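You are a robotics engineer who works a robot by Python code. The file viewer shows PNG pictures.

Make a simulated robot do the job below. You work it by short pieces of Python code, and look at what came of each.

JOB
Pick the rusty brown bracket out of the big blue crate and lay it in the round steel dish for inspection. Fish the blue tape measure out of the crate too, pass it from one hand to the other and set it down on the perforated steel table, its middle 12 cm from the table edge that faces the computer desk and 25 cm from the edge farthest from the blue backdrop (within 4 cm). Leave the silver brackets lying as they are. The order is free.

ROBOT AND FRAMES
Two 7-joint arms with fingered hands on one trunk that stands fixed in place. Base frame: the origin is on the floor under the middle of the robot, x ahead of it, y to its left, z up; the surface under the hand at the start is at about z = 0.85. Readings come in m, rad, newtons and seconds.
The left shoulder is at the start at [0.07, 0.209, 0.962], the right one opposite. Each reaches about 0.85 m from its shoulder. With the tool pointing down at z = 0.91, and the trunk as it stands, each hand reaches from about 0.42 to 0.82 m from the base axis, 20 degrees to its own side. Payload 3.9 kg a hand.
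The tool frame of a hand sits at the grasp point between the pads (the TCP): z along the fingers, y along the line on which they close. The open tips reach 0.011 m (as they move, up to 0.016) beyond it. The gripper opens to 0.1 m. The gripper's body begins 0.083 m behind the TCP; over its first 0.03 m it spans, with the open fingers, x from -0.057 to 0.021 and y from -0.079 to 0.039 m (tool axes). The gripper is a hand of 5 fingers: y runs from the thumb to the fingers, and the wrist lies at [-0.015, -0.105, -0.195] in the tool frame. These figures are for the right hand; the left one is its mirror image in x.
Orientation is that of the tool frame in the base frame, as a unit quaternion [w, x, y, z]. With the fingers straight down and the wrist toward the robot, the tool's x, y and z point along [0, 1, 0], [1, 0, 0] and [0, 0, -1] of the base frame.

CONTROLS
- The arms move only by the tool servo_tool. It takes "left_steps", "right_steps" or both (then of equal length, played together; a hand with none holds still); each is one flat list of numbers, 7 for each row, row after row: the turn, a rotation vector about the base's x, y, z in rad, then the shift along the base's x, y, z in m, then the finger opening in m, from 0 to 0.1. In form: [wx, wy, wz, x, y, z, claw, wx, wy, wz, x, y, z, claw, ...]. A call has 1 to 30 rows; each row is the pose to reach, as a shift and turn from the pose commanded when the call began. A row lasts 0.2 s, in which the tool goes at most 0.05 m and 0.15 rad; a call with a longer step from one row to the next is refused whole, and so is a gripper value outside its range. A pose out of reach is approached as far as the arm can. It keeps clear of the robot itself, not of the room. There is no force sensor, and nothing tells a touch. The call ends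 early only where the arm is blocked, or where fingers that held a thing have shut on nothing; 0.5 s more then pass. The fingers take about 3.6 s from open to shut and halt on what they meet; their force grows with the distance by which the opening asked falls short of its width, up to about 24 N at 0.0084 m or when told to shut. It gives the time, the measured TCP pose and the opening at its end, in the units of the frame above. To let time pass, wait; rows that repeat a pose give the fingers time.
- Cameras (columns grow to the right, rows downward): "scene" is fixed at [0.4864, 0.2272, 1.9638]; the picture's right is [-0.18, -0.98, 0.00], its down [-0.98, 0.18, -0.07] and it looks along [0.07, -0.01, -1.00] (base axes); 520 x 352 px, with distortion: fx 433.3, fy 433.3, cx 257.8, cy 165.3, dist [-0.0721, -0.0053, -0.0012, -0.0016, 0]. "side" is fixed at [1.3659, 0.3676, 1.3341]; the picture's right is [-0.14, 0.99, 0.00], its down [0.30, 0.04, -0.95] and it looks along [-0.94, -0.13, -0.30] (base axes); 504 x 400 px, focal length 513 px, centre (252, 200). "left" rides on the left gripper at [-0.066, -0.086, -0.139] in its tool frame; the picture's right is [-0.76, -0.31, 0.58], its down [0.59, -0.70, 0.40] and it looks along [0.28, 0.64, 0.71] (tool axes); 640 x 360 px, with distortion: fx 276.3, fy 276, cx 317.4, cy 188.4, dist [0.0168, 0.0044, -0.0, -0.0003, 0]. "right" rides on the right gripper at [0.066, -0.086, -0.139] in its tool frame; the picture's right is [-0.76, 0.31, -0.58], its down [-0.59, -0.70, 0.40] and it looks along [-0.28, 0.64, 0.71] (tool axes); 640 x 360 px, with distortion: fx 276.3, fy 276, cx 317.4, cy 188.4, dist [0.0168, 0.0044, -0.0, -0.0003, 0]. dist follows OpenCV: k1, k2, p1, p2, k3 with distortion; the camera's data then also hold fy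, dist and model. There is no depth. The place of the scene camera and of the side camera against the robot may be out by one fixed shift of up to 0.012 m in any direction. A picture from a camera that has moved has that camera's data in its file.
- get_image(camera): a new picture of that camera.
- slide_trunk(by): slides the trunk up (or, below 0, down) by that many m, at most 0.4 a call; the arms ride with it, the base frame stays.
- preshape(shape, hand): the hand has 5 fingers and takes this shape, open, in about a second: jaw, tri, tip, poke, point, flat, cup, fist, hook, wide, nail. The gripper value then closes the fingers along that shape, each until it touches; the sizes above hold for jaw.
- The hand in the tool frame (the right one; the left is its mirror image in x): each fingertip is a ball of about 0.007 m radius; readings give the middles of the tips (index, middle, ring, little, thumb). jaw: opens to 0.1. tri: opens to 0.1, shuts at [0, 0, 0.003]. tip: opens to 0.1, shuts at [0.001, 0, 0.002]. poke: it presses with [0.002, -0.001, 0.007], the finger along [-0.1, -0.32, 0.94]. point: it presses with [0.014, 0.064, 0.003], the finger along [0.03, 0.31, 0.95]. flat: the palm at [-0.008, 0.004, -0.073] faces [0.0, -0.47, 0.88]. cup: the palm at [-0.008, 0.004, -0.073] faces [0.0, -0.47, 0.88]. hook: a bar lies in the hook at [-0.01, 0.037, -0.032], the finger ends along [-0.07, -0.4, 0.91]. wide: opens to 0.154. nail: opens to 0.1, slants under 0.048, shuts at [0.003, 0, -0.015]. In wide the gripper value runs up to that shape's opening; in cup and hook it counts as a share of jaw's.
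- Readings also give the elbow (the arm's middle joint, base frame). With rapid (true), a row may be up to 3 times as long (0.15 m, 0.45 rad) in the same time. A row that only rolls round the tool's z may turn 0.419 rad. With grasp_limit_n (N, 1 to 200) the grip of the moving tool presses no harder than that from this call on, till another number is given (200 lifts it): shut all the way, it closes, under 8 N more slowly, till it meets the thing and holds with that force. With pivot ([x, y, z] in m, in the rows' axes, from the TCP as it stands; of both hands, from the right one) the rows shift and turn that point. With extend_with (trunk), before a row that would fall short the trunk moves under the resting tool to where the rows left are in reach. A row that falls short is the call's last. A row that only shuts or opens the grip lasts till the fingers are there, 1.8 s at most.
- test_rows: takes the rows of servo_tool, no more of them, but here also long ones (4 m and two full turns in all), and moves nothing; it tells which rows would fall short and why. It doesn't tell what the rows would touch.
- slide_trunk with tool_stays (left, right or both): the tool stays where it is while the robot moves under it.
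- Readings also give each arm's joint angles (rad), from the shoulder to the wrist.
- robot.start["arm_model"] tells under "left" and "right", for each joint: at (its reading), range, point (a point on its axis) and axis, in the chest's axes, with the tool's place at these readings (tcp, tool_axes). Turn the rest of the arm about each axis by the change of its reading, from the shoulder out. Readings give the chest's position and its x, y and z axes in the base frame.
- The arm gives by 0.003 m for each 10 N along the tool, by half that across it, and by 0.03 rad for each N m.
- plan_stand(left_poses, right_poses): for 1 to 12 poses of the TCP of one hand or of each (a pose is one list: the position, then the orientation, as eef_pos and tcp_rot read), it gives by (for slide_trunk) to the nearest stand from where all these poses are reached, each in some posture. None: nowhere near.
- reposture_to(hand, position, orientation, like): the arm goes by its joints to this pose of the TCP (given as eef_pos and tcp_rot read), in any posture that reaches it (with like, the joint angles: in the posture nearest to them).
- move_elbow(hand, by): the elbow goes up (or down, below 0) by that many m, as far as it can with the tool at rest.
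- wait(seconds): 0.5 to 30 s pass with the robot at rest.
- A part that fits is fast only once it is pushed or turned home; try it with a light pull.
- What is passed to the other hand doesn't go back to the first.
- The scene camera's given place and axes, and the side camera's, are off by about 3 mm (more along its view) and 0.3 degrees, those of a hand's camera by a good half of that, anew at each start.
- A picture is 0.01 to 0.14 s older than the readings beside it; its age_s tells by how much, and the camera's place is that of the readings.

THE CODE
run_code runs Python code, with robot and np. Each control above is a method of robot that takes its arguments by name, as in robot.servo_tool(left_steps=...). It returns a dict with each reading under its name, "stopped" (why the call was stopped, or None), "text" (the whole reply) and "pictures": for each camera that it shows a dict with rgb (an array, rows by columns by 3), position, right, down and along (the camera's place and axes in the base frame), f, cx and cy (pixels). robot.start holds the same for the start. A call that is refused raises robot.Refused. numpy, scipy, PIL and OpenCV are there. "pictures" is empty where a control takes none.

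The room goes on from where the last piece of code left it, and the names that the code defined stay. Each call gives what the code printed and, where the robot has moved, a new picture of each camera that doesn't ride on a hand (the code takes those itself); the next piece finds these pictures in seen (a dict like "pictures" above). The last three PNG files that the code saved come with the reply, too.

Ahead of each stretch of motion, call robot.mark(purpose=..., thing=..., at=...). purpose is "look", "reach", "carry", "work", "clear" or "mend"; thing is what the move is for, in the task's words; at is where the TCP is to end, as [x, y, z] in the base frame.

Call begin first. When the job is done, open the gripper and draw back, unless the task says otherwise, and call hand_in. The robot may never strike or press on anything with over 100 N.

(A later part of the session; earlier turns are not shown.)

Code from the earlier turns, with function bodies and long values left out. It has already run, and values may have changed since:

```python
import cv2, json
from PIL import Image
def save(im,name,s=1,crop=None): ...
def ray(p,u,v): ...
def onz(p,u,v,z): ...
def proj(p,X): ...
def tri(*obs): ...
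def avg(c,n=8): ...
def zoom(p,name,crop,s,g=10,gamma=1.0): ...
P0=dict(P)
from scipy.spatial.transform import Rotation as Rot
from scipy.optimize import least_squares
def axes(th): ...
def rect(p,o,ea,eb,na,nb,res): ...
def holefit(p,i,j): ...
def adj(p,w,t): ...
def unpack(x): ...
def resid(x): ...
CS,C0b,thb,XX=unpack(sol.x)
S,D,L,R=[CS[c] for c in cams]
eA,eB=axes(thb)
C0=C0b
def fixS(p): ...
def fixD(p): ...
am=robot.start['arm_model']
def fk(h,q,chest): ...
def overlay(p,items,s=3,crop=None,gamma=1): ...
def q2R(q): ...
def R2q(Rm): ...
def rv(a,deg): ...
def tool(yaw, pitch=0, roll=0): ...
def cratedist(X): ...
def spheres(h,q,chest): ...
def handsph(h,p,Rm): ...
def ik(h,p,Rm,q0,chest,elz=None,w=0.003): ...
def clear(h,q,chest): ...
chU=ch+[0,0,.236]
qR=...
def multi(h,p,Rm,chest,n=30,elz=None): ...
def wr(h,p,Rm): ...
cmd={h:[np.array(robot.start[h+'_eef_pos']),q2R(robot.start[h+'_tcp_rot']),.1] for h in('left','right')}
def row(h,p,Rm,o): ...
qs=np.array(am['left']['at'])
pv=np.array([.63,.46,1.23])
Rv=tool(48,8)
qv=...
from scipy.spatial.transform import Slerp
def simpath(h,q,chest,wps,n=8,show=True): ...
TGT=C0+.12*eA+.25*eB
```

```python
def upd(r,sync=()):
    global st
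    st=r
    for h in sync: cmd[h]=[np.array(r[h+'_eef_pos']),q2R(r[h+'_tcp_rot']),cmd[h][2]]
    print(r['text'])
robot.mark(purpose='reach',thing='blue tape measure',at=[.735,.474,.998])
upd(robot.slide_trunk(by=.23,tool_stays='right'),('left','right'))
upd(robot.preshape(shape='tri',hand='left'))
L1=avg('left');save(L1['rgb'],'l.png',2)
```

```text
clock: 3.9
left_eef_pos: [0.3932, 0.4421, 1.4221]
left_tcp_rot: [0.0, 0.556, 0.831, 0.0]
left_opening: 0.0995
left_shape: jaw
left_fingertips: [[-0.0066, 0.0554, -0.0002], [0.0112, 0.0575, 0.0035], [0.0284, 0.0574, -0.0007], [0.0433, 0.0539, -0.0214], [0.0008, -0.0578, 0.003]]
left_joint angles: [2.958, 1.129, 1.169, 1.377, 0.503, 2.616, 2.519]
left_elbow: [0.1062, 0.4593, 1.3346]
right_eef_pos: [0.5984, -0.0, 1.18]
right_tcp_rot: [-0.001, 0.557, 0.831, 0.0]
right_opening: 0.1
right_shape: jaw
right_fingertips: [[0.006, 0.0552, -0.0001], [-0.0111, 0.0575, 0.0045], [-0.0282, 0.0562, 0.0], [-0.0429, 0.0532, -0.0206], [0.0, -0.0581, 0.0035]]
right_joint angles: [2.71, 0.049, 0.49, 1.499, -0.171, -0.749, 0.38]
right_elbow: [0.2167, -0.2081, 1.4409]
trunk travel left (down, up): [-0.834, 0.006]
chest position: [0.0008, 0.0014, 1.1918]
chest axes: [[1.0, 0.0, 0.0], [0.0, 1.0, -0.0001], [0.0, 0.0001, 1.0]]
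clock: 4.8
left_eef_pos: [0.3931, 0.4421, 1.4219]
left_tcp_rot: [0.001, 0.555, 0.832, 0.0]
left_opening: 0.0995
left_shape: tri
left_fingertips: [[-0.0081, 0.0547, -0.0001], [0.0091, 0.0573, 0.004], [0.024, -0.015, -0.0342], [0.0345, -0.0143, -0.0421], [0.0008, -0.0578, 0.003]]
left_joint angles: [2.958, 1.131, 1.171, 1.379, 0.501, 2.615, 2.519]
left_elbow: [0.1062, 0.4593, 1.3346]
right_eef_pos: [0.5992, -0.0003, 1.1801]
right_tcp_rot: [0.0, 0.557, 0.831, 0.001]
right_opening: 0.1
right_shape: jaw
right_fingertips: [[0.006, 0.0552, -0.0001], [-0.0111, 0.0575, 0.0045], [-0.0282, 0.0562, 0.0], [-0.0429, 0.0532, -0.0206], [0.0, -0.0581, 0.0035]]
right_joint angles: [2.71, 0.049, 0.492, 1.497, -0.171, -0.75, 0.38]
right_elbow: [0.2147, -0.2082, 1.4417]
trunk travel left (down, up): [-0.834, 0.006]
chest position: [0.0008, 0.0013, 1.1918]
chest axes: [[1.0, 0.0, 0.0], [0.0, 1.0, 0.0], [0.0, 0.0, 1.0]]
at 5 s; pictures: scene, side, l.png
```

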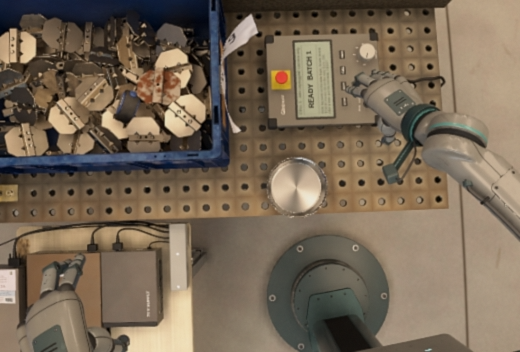

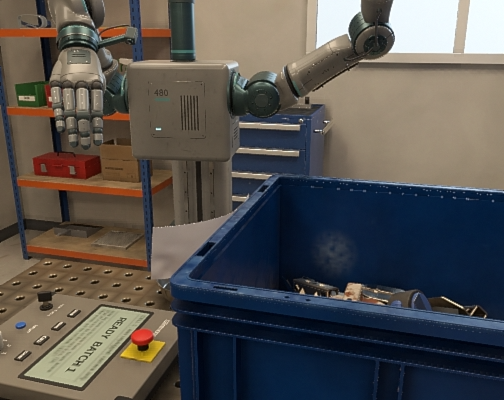

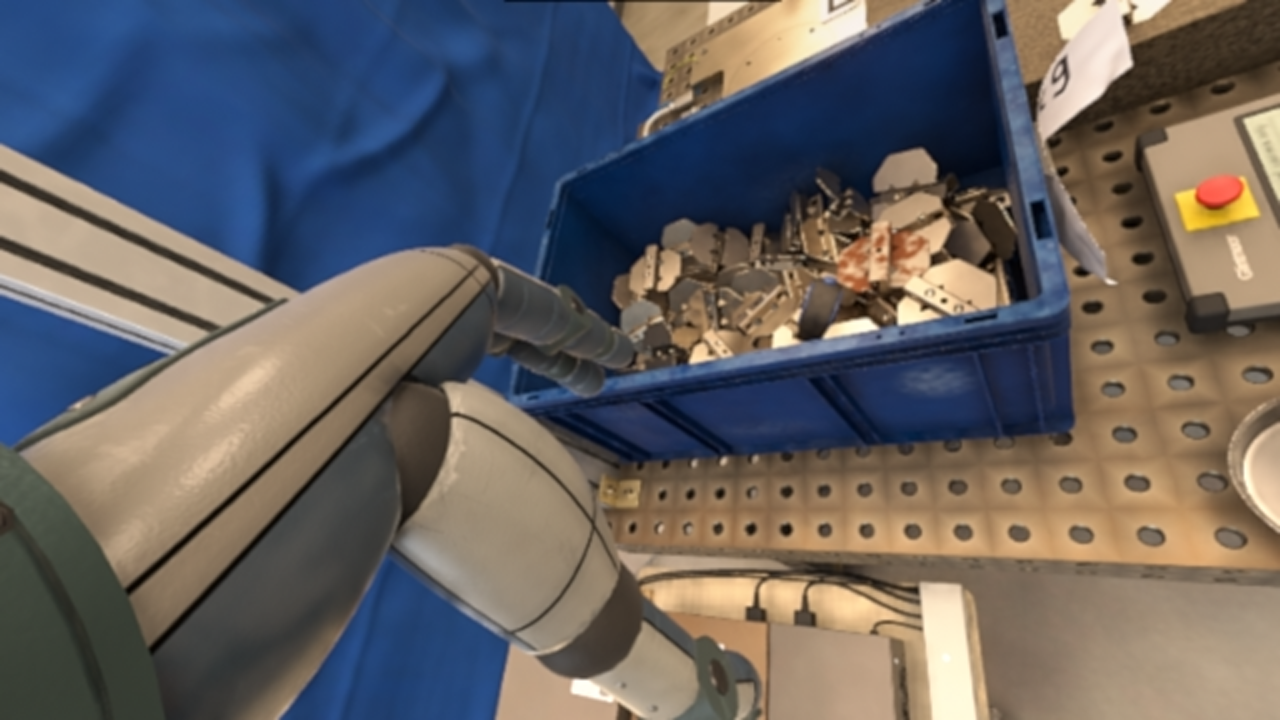

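```python
zoom(L1,'a.png',(380,85,510,180),10,gamma=.7)
chU=np.array(st['chest position'])
pv=np.array([.63,.46,1.24]);Rv=tool(48,8)
qv,e=ik('left',pv,Rv,np.array([2.4,.9,.8,1.3,-1.3,-1.6,1.6]),chU,1.33,w=1e-4);print(qv,e)
try:
    upd(robot.reposture_to(hand='left',position=list(pv),orientation=R2q(Rv),like=[float(a) for a in qv]))
    cmd['left'][:2]=[pv,Rv]
    L2=avg('left');save(L2['rgb'],'l.png',2)
except robot.Refused as ex: print('refused',ex)
```

```text
[ 2.4508  0.9146  0.9115  1.2769 -1.2956 -1.682   1.5667] 8.029019807626852e-09
clock: 10.3
left_eef_pos: [0.6305, 0.46, 1.2395]
left_tcp_rot: [0.026, 0.359, 0.931, 0.063]
left_opening: 0.0995
left_shape: tri
left_fingertips: [[-0.0081, 0.0547, -0.0001], [0.0091, 0.0573, 0.004], [0.0237, -0.0161, -0.041], [0.0343, -0.0158, -0.0491], [0.0008, -0.0578, 0.003]]
left_joint angles: [2.501, 0.885, 0.817, 1.267, -1.258, -1.627, 1.543]
left_elbow: [0.2066, 0.417, 1.3399]
right_eef_pos: [0.5991, -0.0001, 1.1802]
right_tcp_rot: [-0.001, 0.557, 0.831, 0.0]
right_opening: 0.1
right_shape: jaw
right_fingertips: [[0.006, 0.0552, -0.0001], [-0.0111, 0.0575, 0.0045], [-0.0282, 0.0562, 0.0], [-0.0429, 0.0532, -0.0206], [0.0, -0.0581, 0.0035]]
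right_joint angles: [2.709, 0.049, 0.49, 1.501, -0.173, -0.745, 0.38]
right_elbow: [0.2122, -0.209, 1.4455]
trunk travel left (down, up): [-0.834, 0.006]
chest position: [-0.0004, 0.0003, 1.1928]
chest axes: [[1.0, 0.0, 0.0001], [0.0, 1.0, -0.0002], [-0.0001, 0.0002, 1.0]]
at 10 s; pictures: scene, side, a.png, l.png
```

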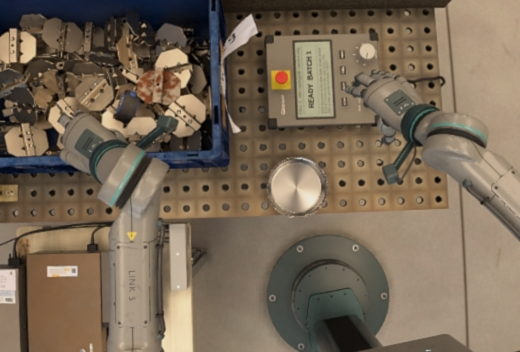

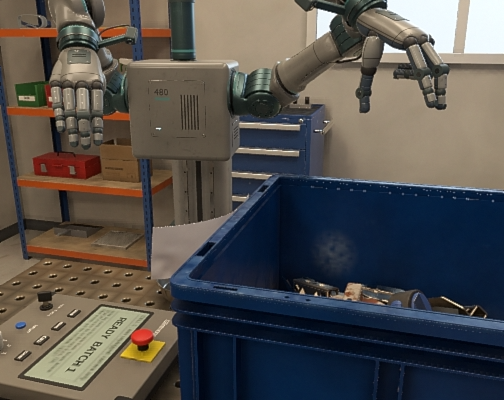

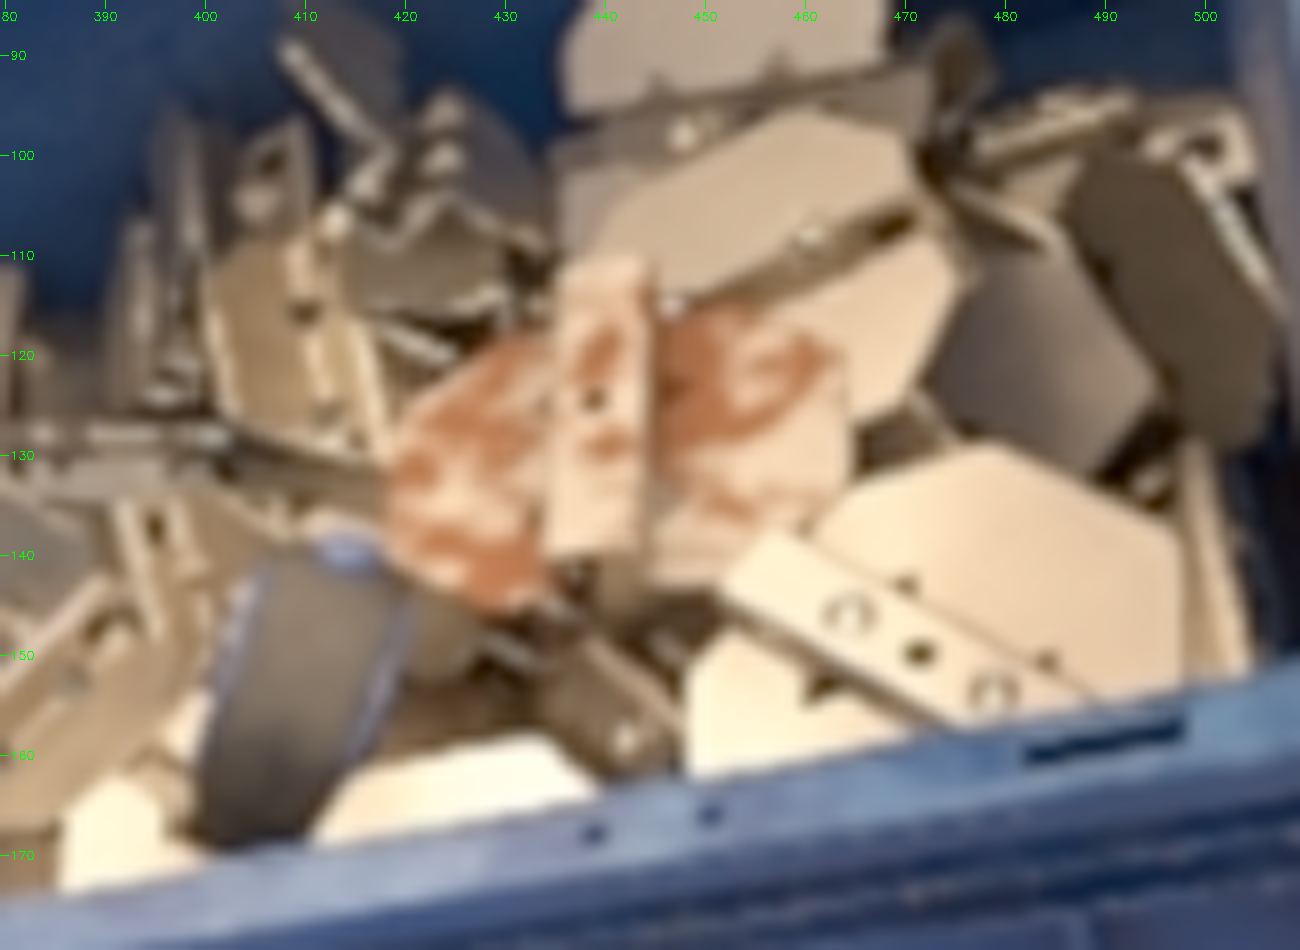

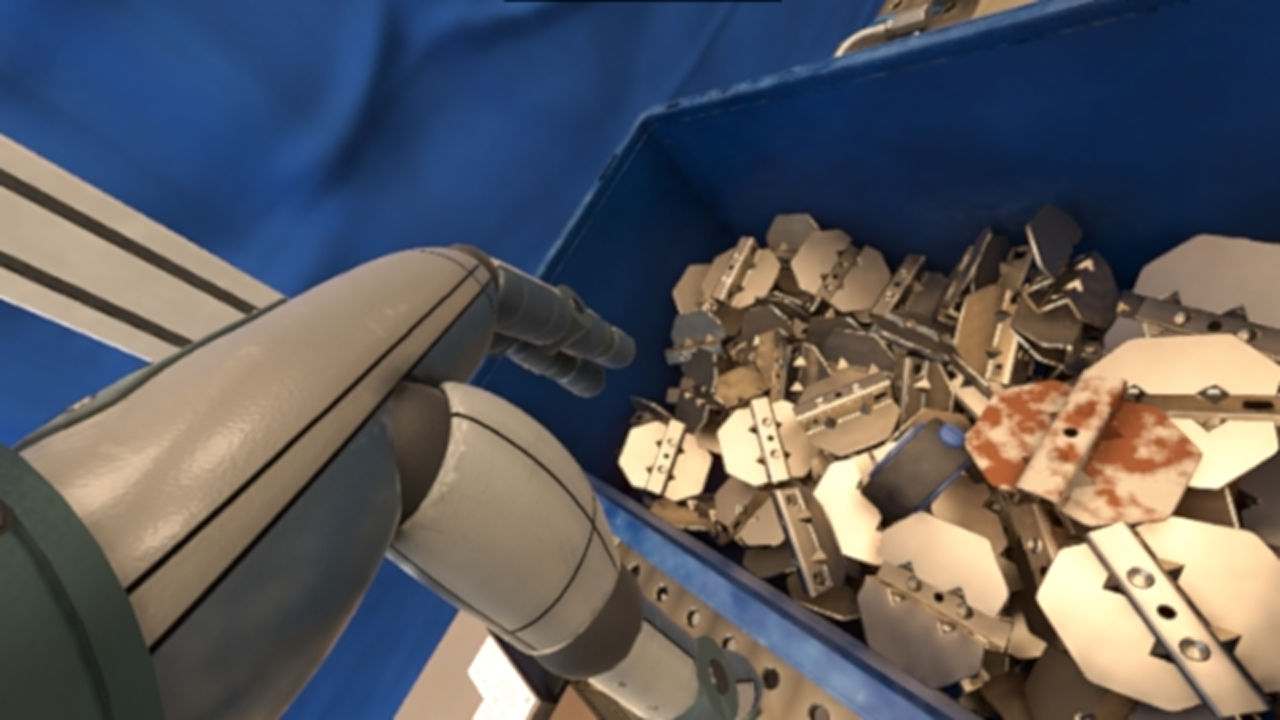

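```python
# hand camera correction in its own frame
def camfix(raw,fixed):
    A=np.stack([raw[k] for k in('right','down','along')],1);B=np.stack([fixed[k] for k in('right','down','along')],1)
    dR=np.linalg.inv(A)@B;dt=np.linalg.inv(A)@(fixed['position']-raw['position'])
    def f(p):
        q=dict(p);M=np.stack([p[k] for k in('right','down','along')],1);N=M@dR
        q['right'],q['down'],q['along']=N.T;q['position']=p['position']+M@dt;return q
    return f
fixL=camfix(P0['left'],L);fixR=camfix(P0['right'],R)
L1f=fixL(L1);L2f=fixL(avg('left',20));D2=fixD(avg('side'))
print(proj(L2f,XX[3]),proj(L1f,XX[3]),proj(L1f,XX[:3]))
zoom(L2f,'a.png',(400,185,560,300),9,g=10,gamma=.65)
zoom(D2,'b.png',(330,0,470,125),8,gamma=.8)
zoom(L2f,'c.png',(470,165,640,300),8,g=10,gamma=.8)
```

```text
[[535.1516 215.3186]] [[439.4394 125.8259]] [[439.6452 169.3425]
 [451.4057 167.4301]
 [490.5023 160.4046]]
at 10 s; pictures: a.png, b.png, c.png
```

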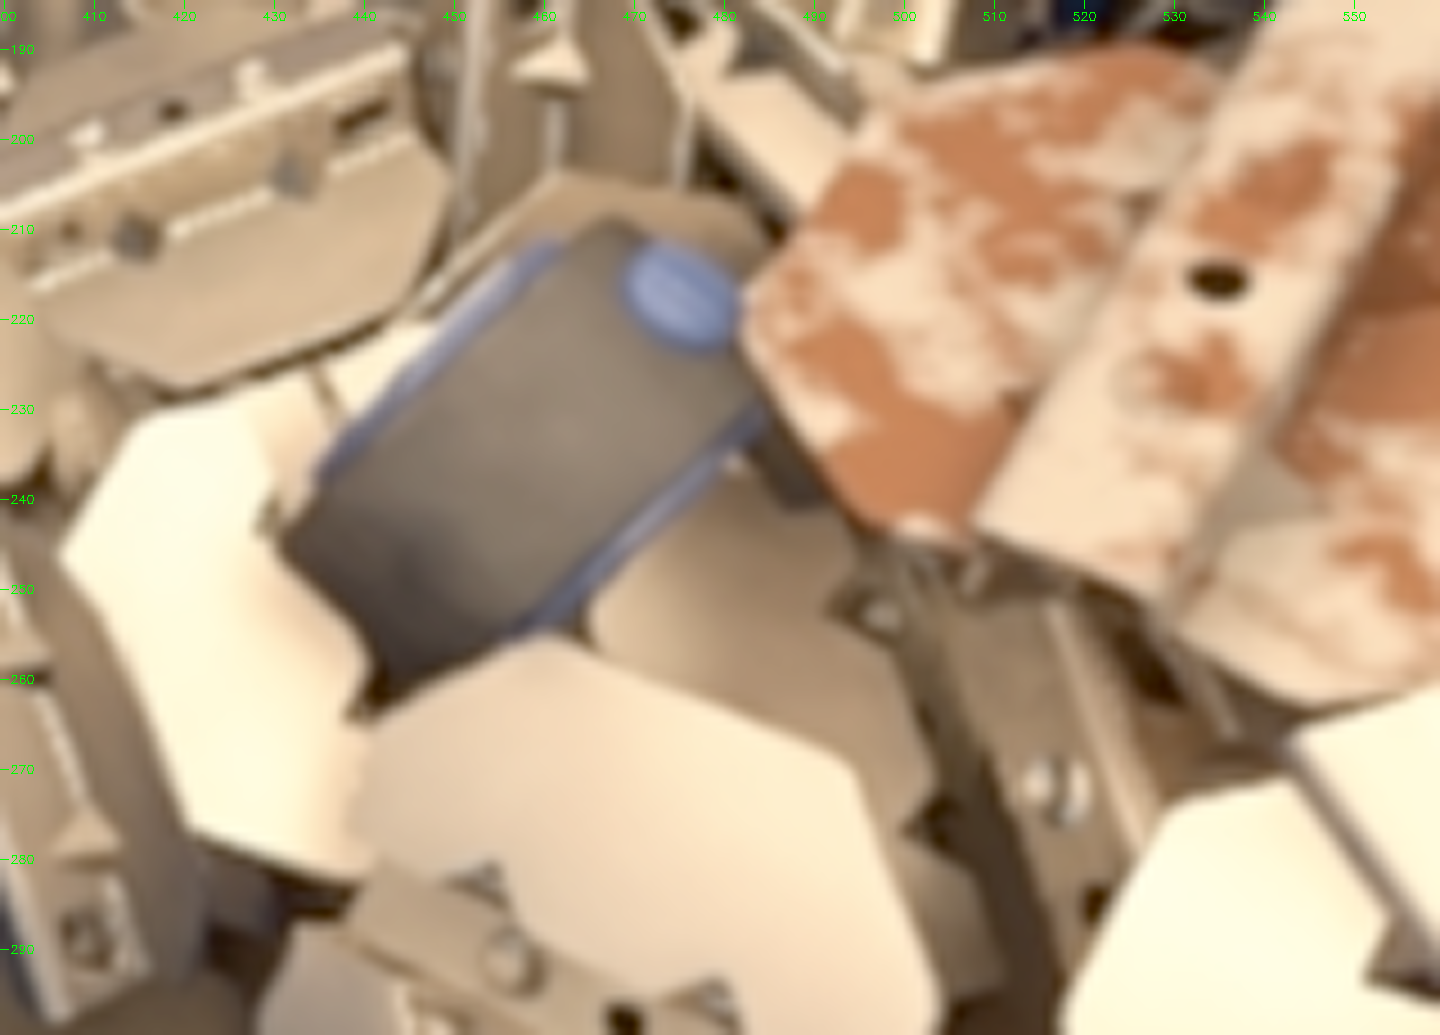

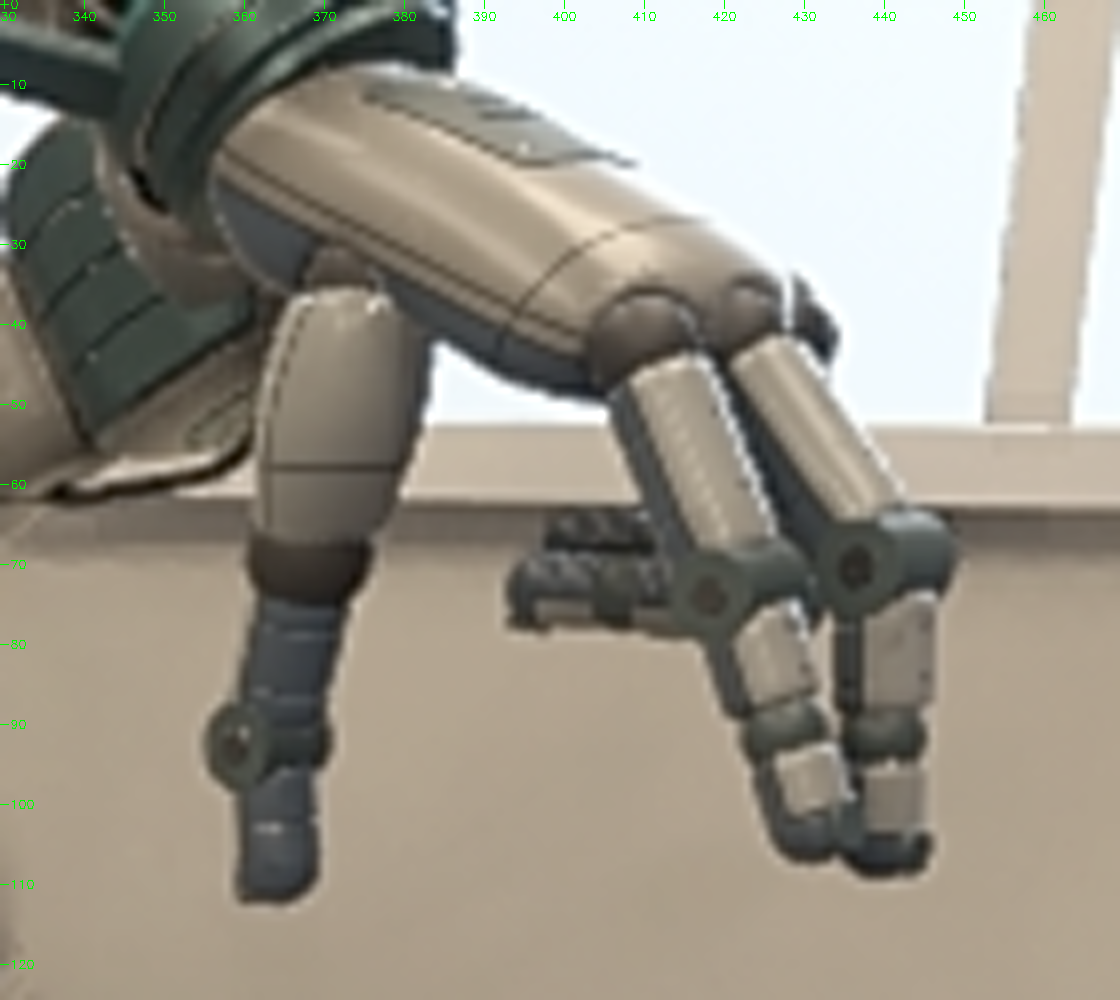

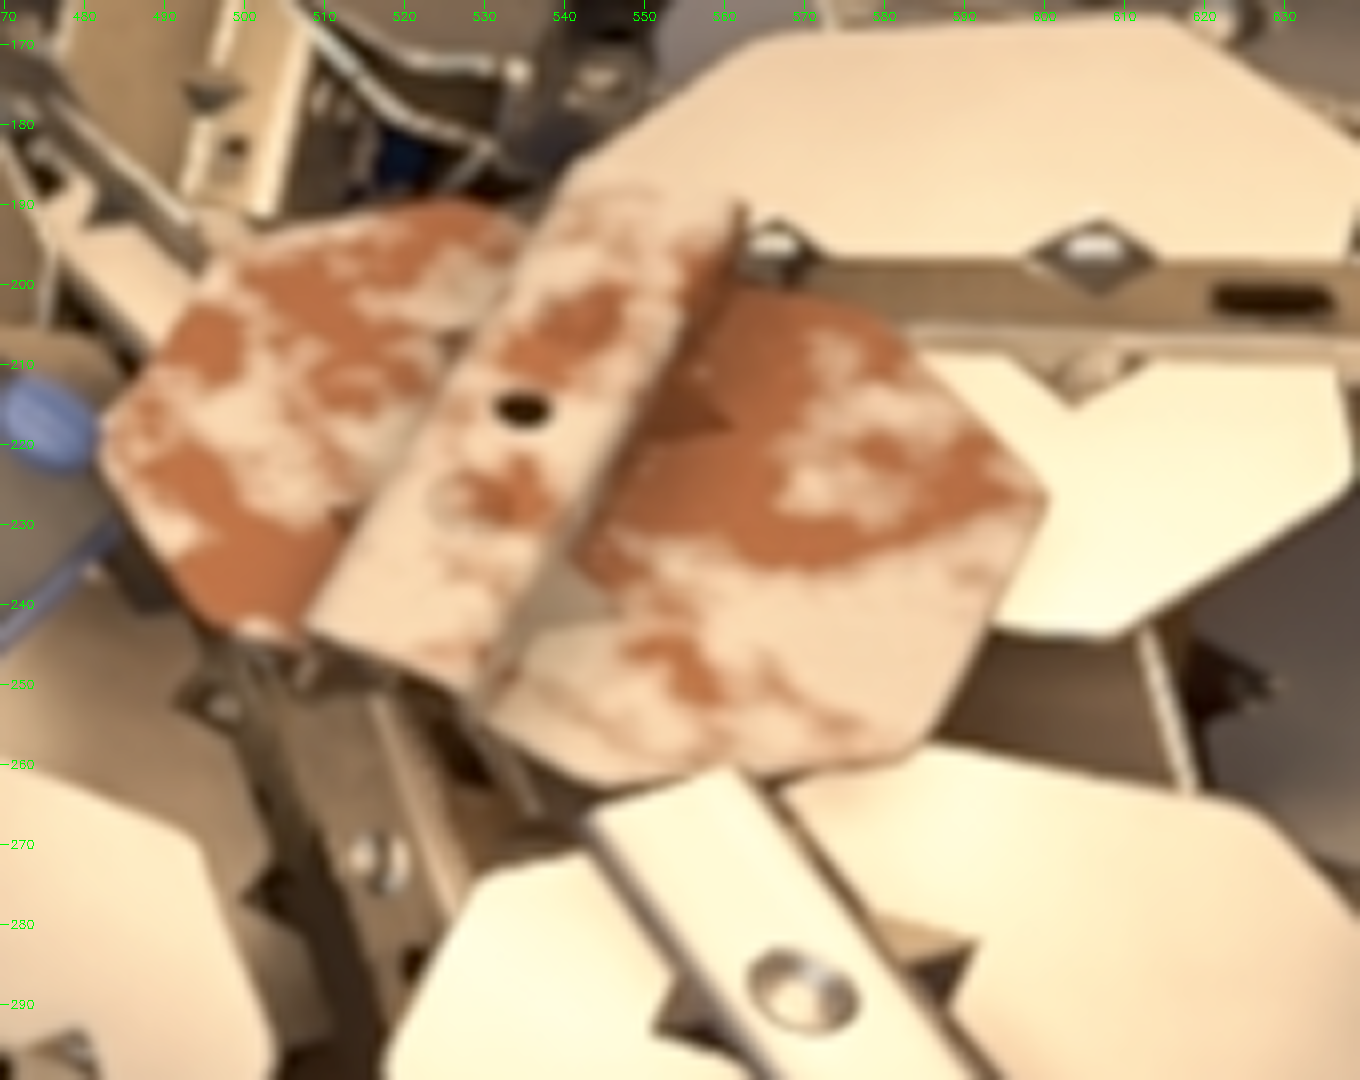

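```python
F={'N farL':((133.3,116.6),(460.3,255)),'N farR':((151,116.3),(494,270)),'N left':((125.5,127),(440,264.5)),'N hole':((145.3,136.6),(468.8,298)),
'ru Lnear':((136.3,93.8),(481.6,220.5)),'ru nearL':((145.5,103.3),(495,243)),'ru Lfar':((137,81),(497,196.5)),'ru farL':((149,69.5),(526,189.5)),'ru Rfar':((180.2,80),(600.5,226.5)),'ru Rnear':((179.5,94.5),(584,258)),'ru nearR':((167,105),(545,263)),
'ru hole':((157.3,83.9),(534.9,215.8)),'ridge nl':((152,102),(507.5,243)),'ridge nr':((160.4,102.3),(527.5,251)),
'R c1':((172.5,101),(561,260.3)),'R c2':((168,106.3),(543,267)),'R hole':((184,116),(583,305.3)),
'Lb1':((101,126),(406,246)),'Lb2':((118.5,138.5),(420.5,276.5)),'btn':((132.5,93.8),(475.3,217.3)),'gus':((147.8,106.6),(496,252.3))}
FX={}
for k,(a,b) in F.items():
    X,e=tri((S,*a),(L2f,*b));FX[k]=X;print(k,X,round(e[0],4))
# planes through band edges
def plane(p,a,b):
    o,r1=ray(p,*a);o,r2=ray(p,*b);n=np.cross(r1,r2);n/=np.linalg.norm(n);n*=np.sign(n[1]);return n,n@o
for p,a,b in [(S,(125.5,92),(118.3,113)),(S,(138.5,101),(133.3,114)),(L2f,(461,214),(436,238)),(L2f,(483,229),(458,253))]: print(plane(p,a,b))
c=np.array([.737,.477,.985]);v1=S['position']-c;v2=L2f['position']-c;v3=L1f['position']-c
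for v in (v1,v2,v3,D['position']-c):print(v/np.linalg.norm(v))
```

```text
N farL [0.7126 0.4732 0.9841] 0.0004
N farR [0.7085 0.4363 0.971 ] 0.001
N left [0.6931 0.495  0.9818] 0.0001
N hole [0.6666 0.458  0.9624] 0.0002
ru Lnear [0.7602 0.4558 0.9964] 0.0005
ru nearL [0.7418 0.443  0.9717] 0.0005
ru Lfar [0.7796 0.4396 1.0285] 0.0023
ru farL [0.8129 0.4198 0.9903] 0.0002
ru Rfar [0.7758 0.3532 0.9901] 0.0002
ru Rnear [0.7505 0.3637 0.9587] 0.0009
ru nearR [0.7164 0.3863 1.0186] 0.0007
ru hole [0.7712 0.403  1.0064] 0.0002
ridge nl [0.7304 0.4196 1.0149] 0.0004
ridge nr [0.7289 0.403  1.0054] 0.0002
R c1 [0.7287 0.3767 0.9986] 0.0
R c2 [0.7238 0.3922 0.977 ] 0.0001
R hole [0.6913 0.3573 0.9938] 0.0001
Lb1 [0.7066 0.5516 0.9784] 0.0003
Lb2 [0.6694 0.5144 0.9832] 0.0001
btn [0.76   0.462  1.0035] 0.0001
gus [0.7435 0.4491 0.9297] 0.0006
(array([0.4334, 0.8304, 0.3502]), np.float64(1.0799359618675313))
(array([0.4819, 0.8137, 0.3251]), np.float64(1.0505247887430051))
(array([0.4187, 0.7747, 0.4739]), np.float64(1.1659457292988797))
(array([0.4261, 0.8086, 0.4058]), np.float64(1.0890083085449545))
[-0.2471 -0.2437  0.9378]
[-0.3029 -0.3211  0.8973]
[-0.5596 -0.1796  0.8091]
[ 0.8664 -0.1578  0.4738]
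at 10 s; pictures: none, as the robot has not moved
```

```python
def circ(c,n,r,N=48):
    n=np.array(n,float)/np.linalg.norm(n);a=np.cross(n,[0,0,1.]) if abs(n[2])<.95 else np.cross(n,[1.,0,0]);a/=np.linalg.norm(a);b=np.cross(a,n)
    t=np.linspace(0,2*np.pi,N+1)[:,None];return c+r*(np.cos(t)*a+np.sin(t)*b)
def cyl(c,n,r,w):
    n=np.array(n)/np.linalg.norm(n);return [(circ(c+n*w/2,n,r),(0,255,0)),(circ(c-n*w/2,n,r),(255,255,0)),(c,(255,0,0))]
def views(ps,items,c,half=.06,size=500,name='a.png',gamma=.7):
    ims=[]
    for p in ps:
        u,v=proj(p,c)[0];h=int(half*p['f']/((c-p['position'])@p['along']))
        q=dict(p);pad=300;q['rgb']=cv2.copyMakeBorder(p['rgb'],pad,pad,pad,pad,0);q['cx']=p['cx']+pad;q['cy']=p['cy']+pad
        u=int(u)+pad;v=int(v)+pad
        ims.append(cv2.resize(overlay(q,items,size/(2*h),(u-h,v-h,u+h,v+h),gamma),(size,size)))
    if len(ims)==4: im=np.vstack([np.hstack(ims[:2]),np.hstack(ims[2:])])
    else: im=np.hstack(ims)
    Image.fromarray(im).save(name)
def nudge(p,pairs):
    s=least_squares(lambda x:np.r_[np.ravel([proj(adj(p,x[:3],x[3:]),X)[0]-uv for X,uv in pairs])/.4,x[:3]/.003,x[3:]/.0007],np.zeros(6),x_scale=.001);print('nudge',s.x,s.fun[:-6]);return adj(p,s.x[:3],s.x[3:])
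L1g=nudge(L1f,[(XX[3],(438.8,124.3)),(XX[0],(438.8,167.8)),(XX[1],(450.6,166.1)),(XX[2],(490,158.8))])
sil=[(D,390,295),(D,398,292),(D,407,290),(D,415,288.6),(D,422,293),(D,427,300),(D,431,309),(D,387.5,301),
(S,116,113),(S,119.5,101),(S,123,92),(S,127,89.5),(S,139.3,101),(S,135,113),(S,118,119.5),(S,123,122),
(L2f,434.5,237),(L2f,446,223),(L2f,459,211.5),(L2f,467,209),(L2f,481,234),(L2f,465,250),(L2f,432,246),(L2f,439,255),
(L1g,400,155),(L1g,403,143),(L1g,408,139.3),(L1g,420.5,148),(L1g,417,159)]
def cylpts(c,n,r,w,b=.003):
    return np.vstack([circ(c+n*s*w/2,n,r-b,72) for s in(1,-1)]+[circ(c+n*s*(w/2-b),n,r,72) for s in(1,-1)])
def nvec(yaw,el): return np.array([np.cos(el)*np.cos(yaw),np.cos(el)*np.sin(yaw),np.sin(el)])
def silres(x,sil):
    X=cylpts(x[:3],nvec(x[3],x[4]),x[5],x[6]);H={};r=[]
    for p,u,v in sil:
        if id(p) not in H: H[id(p)]=cv2.convexHull(proj(p,X).astype(np.float32))
        r.append(cv2.pointPolygonTest(H[id(p)],(float(u),float(v)),True))
    return np.array(r)
s=least_squares(silres,[.737,.477,.985,1.07,.4,.033,.036],args=(sil,),diff_step=3e-4,x_scale=[.001]*3+[.02,.02,.001,.001],loss='soft_l1')
xt=s.x;print(xt,np.degrees(xt[3:5]),s.fun.round(1))
views([S,D,L1g,L2f],cyl(xt[:3],nvec(*xt[3:5]),xt[5],xt[6]-.006),xt[:3],size=600)
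```

```text
nudge [-0.0006  0.0043  0.0002 -0.0003 -0.     -0.0003] [ 0.0422  0.3435  0.4994  0.3053  0.3581 -0.2875 -0.5597  0.1959]
[0.7419 0.4857 0.9732 1.1466 0.4009 0.0363 0.0369] [65.6933 22.9695] [-0.5  0.7 -0.1 -0.5  1.3  1.5  0.8 -0.1 -0.3 -0.1  0.4 -0.1 -0.7  0.3  0.4 -0.6 -1.  -1.1  0.2  0.3 -0.   0.9  0.3 -1.6 -0.5 -1.1  0.  -0.3  0.2]
at 10 s; pictures: a.png
```

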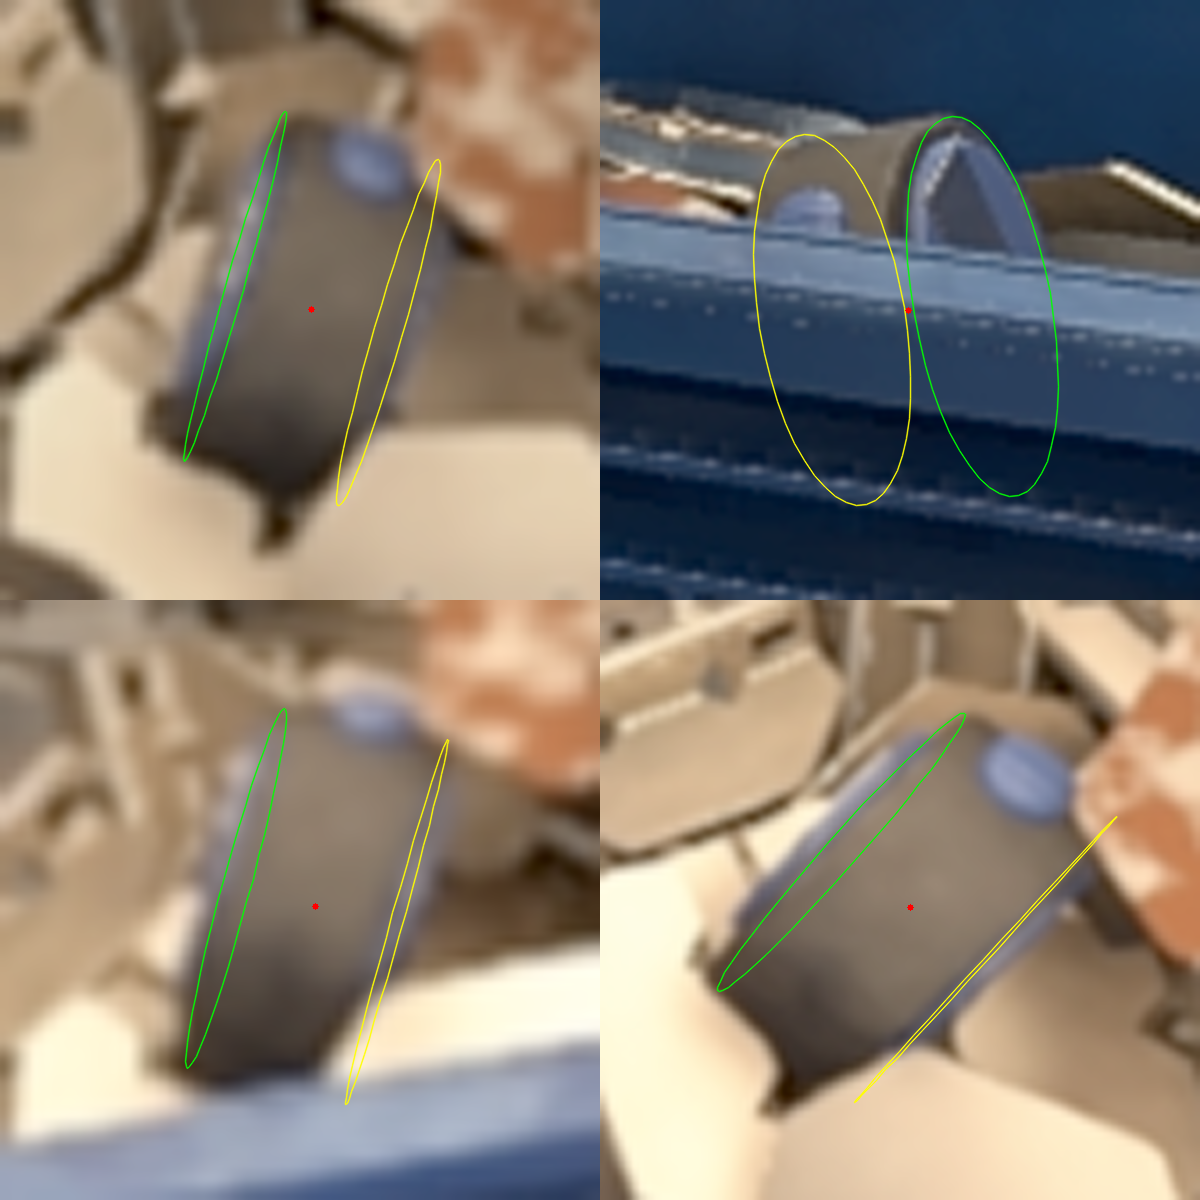

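```python
from scipy.interpolate import PchipInterpolator,CubicSpline
def dense(h,wps,N=400):
    ps=np.array([cmd[h][0]]+[w[0] for w in wps],float);Rs=[cmd[h][1]]+[w[1] for w in wps];os=[cmd[h][2]]+[w[2] for w in wps]
    rvs=np.array([Rot.from_matrix(Rm@Rs[0].T).as_rotvec() for Rm in Rs])
    d=[max(np.linalg.norm(ps[i+1]-ps[i]),Rot.from_matrix(Rs[i+1]@Rs[i].T).magnitude()/3,1e-4) for i in range(len(wps))]
    s=np.r_[0,np.cumsum(d)];t=np.linspace(0,s[-1],N)
    return PchipInterpolator(s,ps)(t),PchipInterpolator(s,rvs)(t),np.interp(t,s,os)
def plan(h,wps,step=.035,n=None):
    p,r,o=dense(h,wps);RR=Rot.from_rotvec(r)
    d=np.maximum(np.maximum(np.linalg.norm(np.diff(p,axis=0),axis=1),(RR[1:]*RR[:-1].inv()).magnitude()/3),1e-9);s=np.r_[0,np.cumsum(d)]
    if n is None: n=max(2,int(np.ceil(s[-1]/step))+2)
    k=np.arange(n)+.5;v=np.minimum(1,np.minimum(k,n-k)/2.);u=np.cumsum(v)/v.sum()*s[-1]
    f=lambda a:np.stack([np.interp(u,s,a[:,i]) for i in range(3)],1)
    return [(pp,Rot.from_rotvec(rr).as_matrix()@cmd[h][1],oo) for pp,rr,oo in zip(f(p),f(r),np.interp(u,s,o))]
def flat(h,poses): return [float(a) for ps in poses for a in row(h,*ps)]
def check(**pl):
    print(robot.test_rows(**{h+'_steps':flat(h,ps) for h,ps in pl.items()})['text'])
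    for h,ps in pl.items():
        q=np.array(st[h+'_joint angles']);c=np.array(st['chest position']);cl=[];em=0
        for p,Rm,o in ps: q,e=ik(h,p,Rm,q,c,w=.002);cl.append(clear(h,q,c));em=max(em,e)
        print(h,len(ps),'rows; end q',q.round(2),'err',round(em,4),'min clear',min(cl,key=lambda a:a[1]),'end',cl[-1])
def go(kw={},**pl):
    global st
    r=robot.servo_tool(**{h+'_steps':flat(h,ps) for h,ps in pl.items()},**kw);st=r
    print('t',r['clock'],'stopped',r['stopped'],'chest',r['chest position'])
    for h,ps in pl.items():
        cmd[h]=[np.array(ps[-1][0]),ps[-1][1],float(ps[-1][2])]
        print(h,r[h+'_eef_pos'],'err',np.array(r[h+'_eef_pos'])-cmd[h][0],Rot.from_matrix(q2R(r[h+'_tcp_rot'])@cmd[h][1].T).as_rotvec(),'open',r[h+'_opening'],'\n q',r[h+'_joint angles'],'elbow',r[h+'_elbow'],'\n tips',r[h+'_fingertips'])
    extra=[l for l in r['text'].split('\n') if not l.startswith(('left_','right_','clock','trunk t','chest'))]
    if extra: print(extra)
    return r
print('paper',tri((S,251,14),(R,317,51)),tri((S,239,130),(R,99,15)))
B=np.array([.769,.402,1.0115])
for pit,rol in [(5,10),(5,12),(5,14),(3,14),(0,16)]:
    Rb=tool(77.2,pit,rol);g=B-[0,0,.004];w=wr('left',g,Rb);print(pit,rol,w,np.linalg.norm(w-chU-[.07,.2087,0]))
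    check(left=plan('left',[(g+[-.02,.004,.09],Rb,.04),(g+[0,0,.025],Rb,.04),(g,Rb,.04)]))
```

```text
paper (array([0.8429, 0.1747, 1.1242]), [np.float64(0.0007102846600775243), np.float64(0.0007102846600776236)]) (array([0.6166, 0.2401, 1.1122]), [np.float64(0.002485108028048496), np.float64(0.0024851080280485376)])
5 10 [0.6947 0.2947 1.1871] 0.6296802477253981
left hand would fall short: row 9, 10 (row 9: the arm is stretched; short by 0.006 m and 0.0 rad; no clear posture reaches the last pose from here; it does with the tool turned by [0.279, -0.454, 0.035] rad about the base axes; with extend_with the robot looks for a place from which the rows are in reach)
left fingertips at the last pose, as now bent (base frame): [[0.789, 0.454, 1.014], [0.774, 0.46, 1.007], [0.735, 0.39, 1.042], [0.724, 0.392, 1.048], [0.757, 0.346, 0.999]]
left 11 rows; end q [ 1.63  0.21  0.8   0.19 -1.12 -1.39  1.89] err 0.0022 min clear ('wrist', 0.012) end ('wrist', 0.012)
5 12 [0.6884 0.2963 1.1853] 0.6235934437660665
every row is in reach
left fingertips at the last pose, as now bent (base frame): [[0.789, 0.454, 1.014], [0.774, 0.46, 1.007], [0.734, 0.391, 1.041], [0.722, 0.393, 1.047], [0.757, 0.346, 1.0]]
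left 11 rows; end q [ 1.71  0.29  0.76  0.39 -1.15 -1.35  1.99] err 0.0 min clear ('wrist', 0.011) end ('wrist', 0.011)
5 14 [0.682  0.2979 1.1832] 0.617595167921201
every row is in reach
left fingertips at the last pose, as now bent (base frame): [[0.789, 0.454, 1.014], [0.774, 0.46, 1.006], [0.732, 0.391, 1.04], [0.721, 0.393, 1.045], [0.757, 0.346, 1.0]]
left 12 rows; end q [ 1.76  0.35  0.77  0.53 -1.22 -1.32  2.08] err 0.0 min clear ('wrist', 0.009) end ('wrist', 0.009)
3 14 [0.6834 0.304  1.1873] 0.6198012182694754
every row is in reach
left fingertips at the last pose, as now bent (base frame): [[0.789, 0.454, 1.012], [0.774, 0.46, 1.004], [0.733, 0.392, 1.041], [0.721, 0.394, 1.046], [0.757, 0.346, 1.002]]
left 12 rows; end q [ 1.75  0.34  0.78  0.49 -1.18 -1.32  2.03] err 0.0 min clear ('wrist', 0.015) end ('wrist', 0.015)
0 16 [0.6793 0.3147 1.1908] 0.6174083316193503
every row is in reach
left fingertips at the last pose, as now bent (base frame): [[0.789, 0.454, 1.01], [0.774, 0.459, 1.001], [0.732, 0.394, 1.04], [0.72, 0.397, 1.045], [0.757, 0.345, 1.005]]
left 12 rows; end q [ 1.77  0.38  0.79  0.53 -1.16 -1.28  2.03] err 0.0 min clear ('wrist', 0.021) end ('wrist', 0.021)
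at 10 s; pictures: scene, side
```

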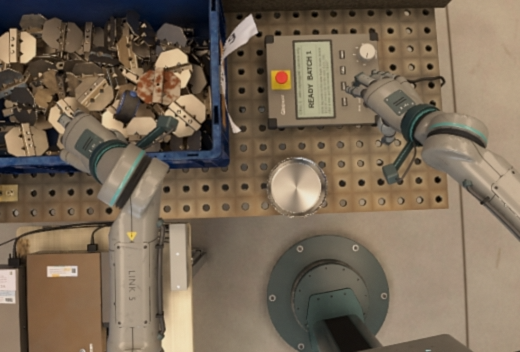

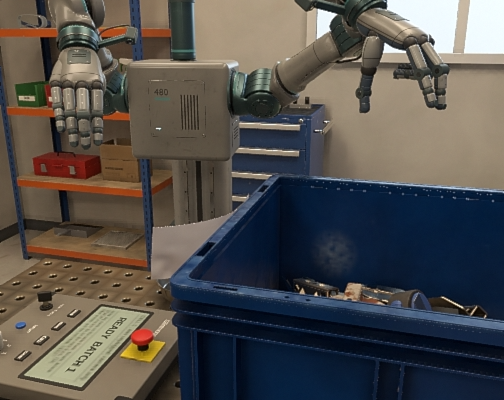

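```python
Rb=tool(77.2,3,14);g=B-[0,0,.004]
robot.mark(purpose='reach',thing='rusty brown bracket',at=list(g))
pl=plan('left',[(g+[-.03,.008,.13],Rb,.04),(g+[-.004,.001,.055],Rb,.038)],step=.03)
check(left=pl);go(left=pl)
L3=fixL(avg('left'));D3=fixD(avg('side'));S3=fixS(avg('scene'))
save(L3['rgb'],'l.png',2);zoom(D3,'b.png',(170,40,470,330),4,g=20,gamma=.7)
```

```text
every row is in reach
left fingertips at the last pose, as now bent (base frame): [[0.785, 0.455, 1.067], [0.77, 0.461, 1.059], [0.729, 0.393, 1.096], [0.717, 0.395, 1.101], [0.753, 0.347, 1.057]]
left 12 rows; end q [ 1.85  0.36  0.8   0.52 -1.15 -1.41  2.02] err 0.0 min clear ('cuff', 0.059) end ('cuff', 0.059)
t 13.1 stopped None chest [-0.0004, 0.0, 1.193]
left [0.7645, 0.402, 1.0624] err [-0.0005 -0.001  -0.0001] [-0.0024  0.0003 -0.0007] open 0.0384 
 q [1.864, 0.37, 0.775, 0.548, -1.138, -1.401, 2.025] elbow [0.3405, 0.2954, 1.2559] 
 tips [[-0.0085, 0.026, 0.0036], [0.0083, 0.0261, 0.0046], [0.0243, -0.0172, -0.0409], [0.0327, -0.0153, -0.0492], [-0.0003, -0.0269, 0.0027]]
["left joints allow a turn about the tool's z of: [1.745, 0.0]"]
at 13 s; pictures: scene, side, l.png, b.png
```

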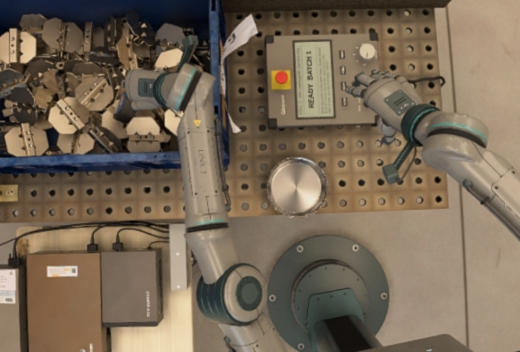

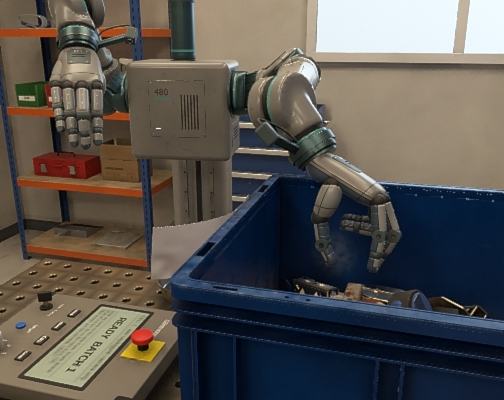

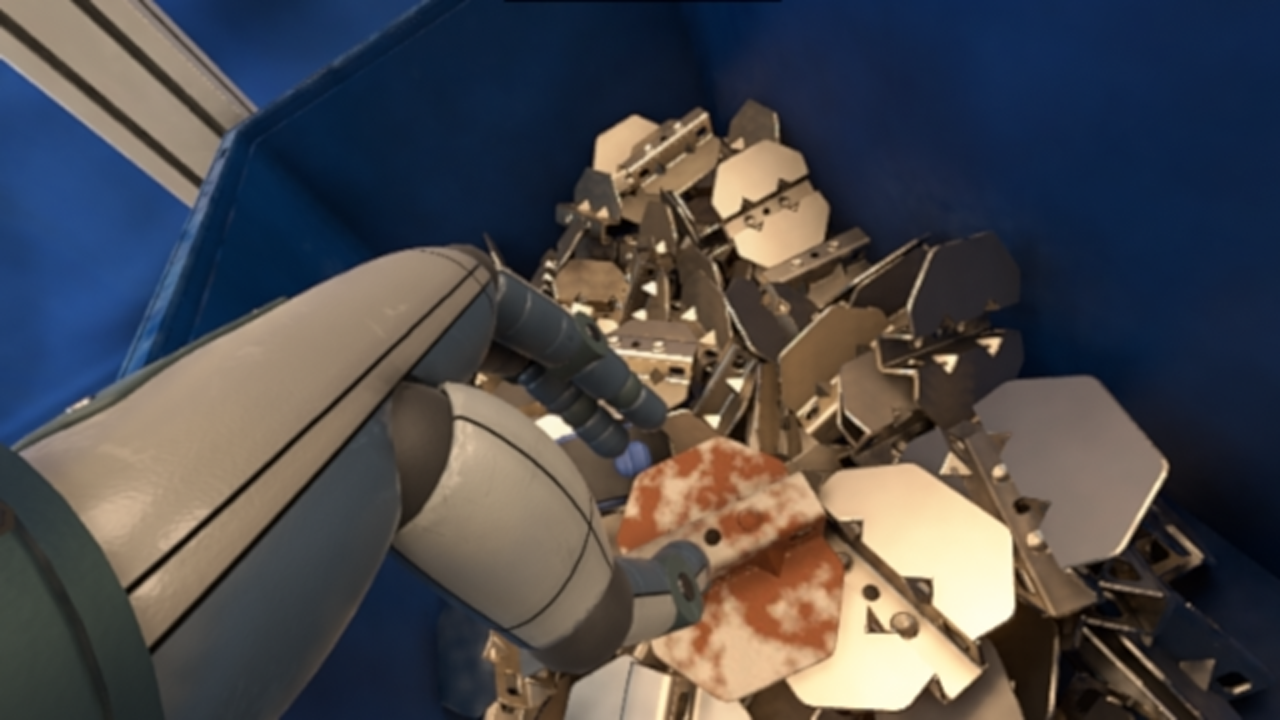

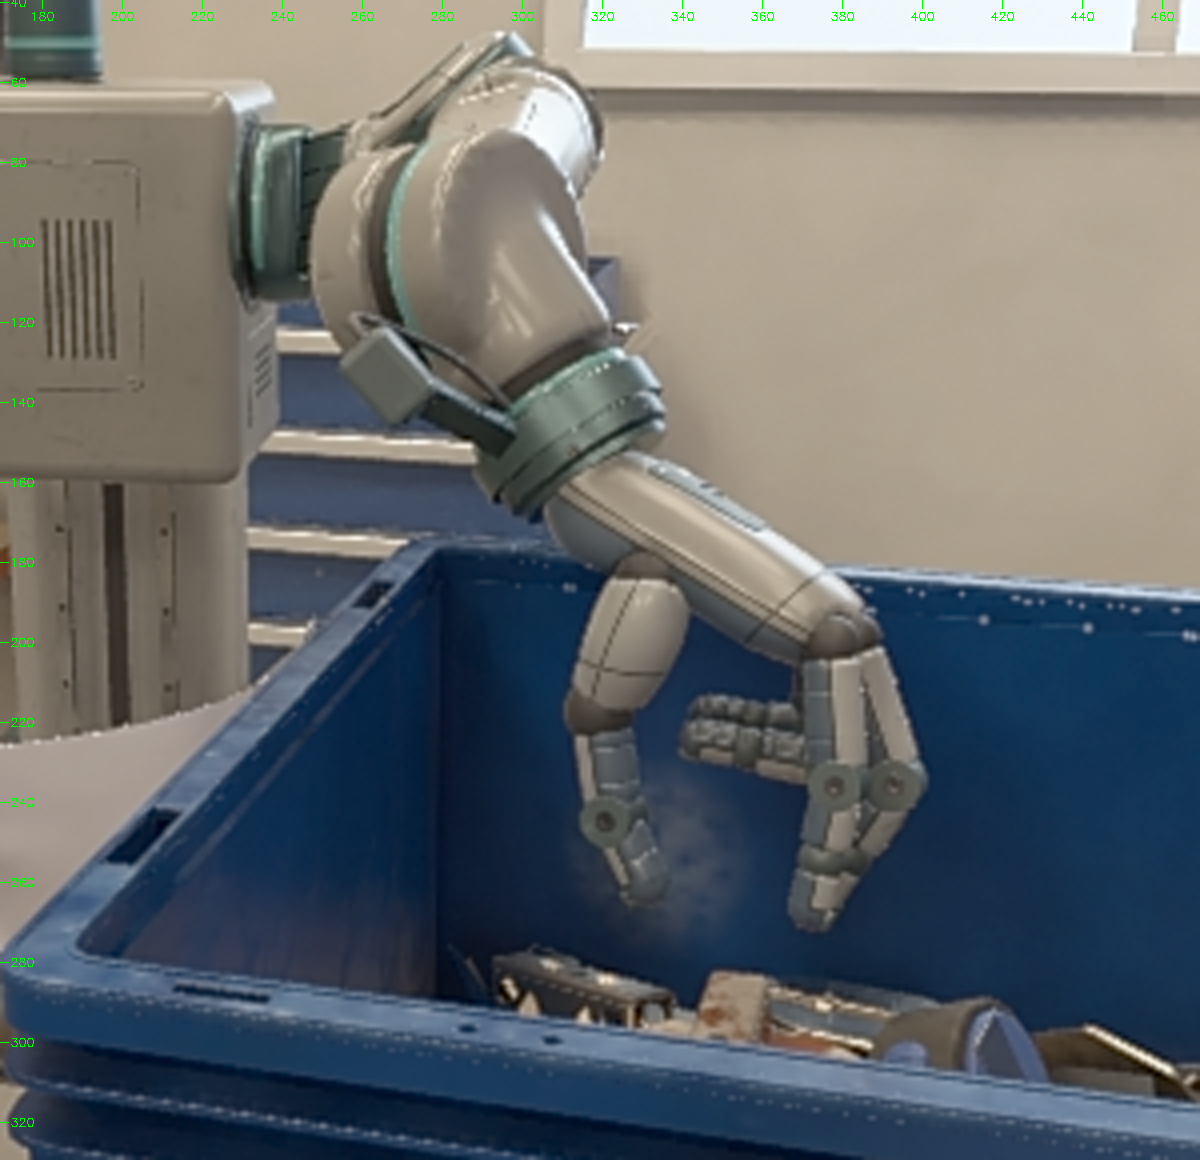

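```python
def tips(h,r=None):
    r=r or st;return np.array(r[h+'_eef_pos'])+np.array(r[h+'_fingertips'])@q2R(r[h+'_tcp_rot']).T
zoom(L3,'a.png',(285,205,440,360),8,gamma=.8)
print(proj(L3,XX[3]),proj(D3,tips('left')),proj(L3,tips('left')))
h2=lambda u,v:(u/2-.25,v/2-.25)
G={'hole':[(L3,*h2(712,537)),(L2f,534.9,215.8),(L,403,46.6),(D,349,298.7)],
'Rfar':[(L3,*h2(729,702)),(L2f,600.5,226.5),(L,436.5,38.7)],
'Rfar2':[(L3,*h2(836,652)),(L2f,600.5,226.5),(L,436.5,38.7)],
'Rnear':[(L3,*h2(729,702)),(L2f,584,258)],
'Lnear':[(L3,*h2(635,477)),(L2f,481.6,220.5)],
'Lfar':[(L3,*h2(717,435)),(L2f,497,196.5),(S,137,81)],
'fl':[(L3,*h2(802,470)),(S,154.6,66.8),(L,399.8,31.7)],
'fr':[(L3,*h2(826,513)),(S,163,67.2),(L,411,27.2)],
'btn':[(L3,*h2(632,459)),(L2f,475.3,217.3),(D,396,303.5)]}
for k,o in G.items(): X,e=tri(*o);print(k,X,np.round(e,4))
```

```text
[[356.102  266.9902]] [[370.8229 265.4798]
 [372.7801 264.0801]
 [342.4176 223.9527]
 [345.418  217.1986]
 [329.2981 259.3777]] [[325.3289 205.784 ]
 [307.653  219.8741]
 [252.9069 276.3292]
 [227.6331 278.4925]
 [343.7445 283.682 ]]
hole [0.7695 0.4023 1.0105] [0.0005 0.0002 0.0004 0.0003]
Rfar [0.7501 0.3529 1.018 ] [0.0066 0.0122 0.0077]
Rfar2 [0.7788 0.3533 0.9852] [0.0008 0.0007 0.0007]
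Rnear [0.7391 0.3611 0.9891] [0.0004 0.0004]
Lnear [0.7582 0.4546 0.9986] [0.0011 0.0011]
Lfar [0.7972 0.45   0.9888] [0.0023 0.0031 0.0053]
fl [0.8113 0.4019 1.0094] [0.0012 0.0012 0.0008]
fr [0.8064 0.3834 1.0094] [0.0009 0.0008 0.0005]
btn [0.7608 0.4616 1.0023] [0.0016 0.0007 0.001 ]
at 13 s; pictures: a.png
```

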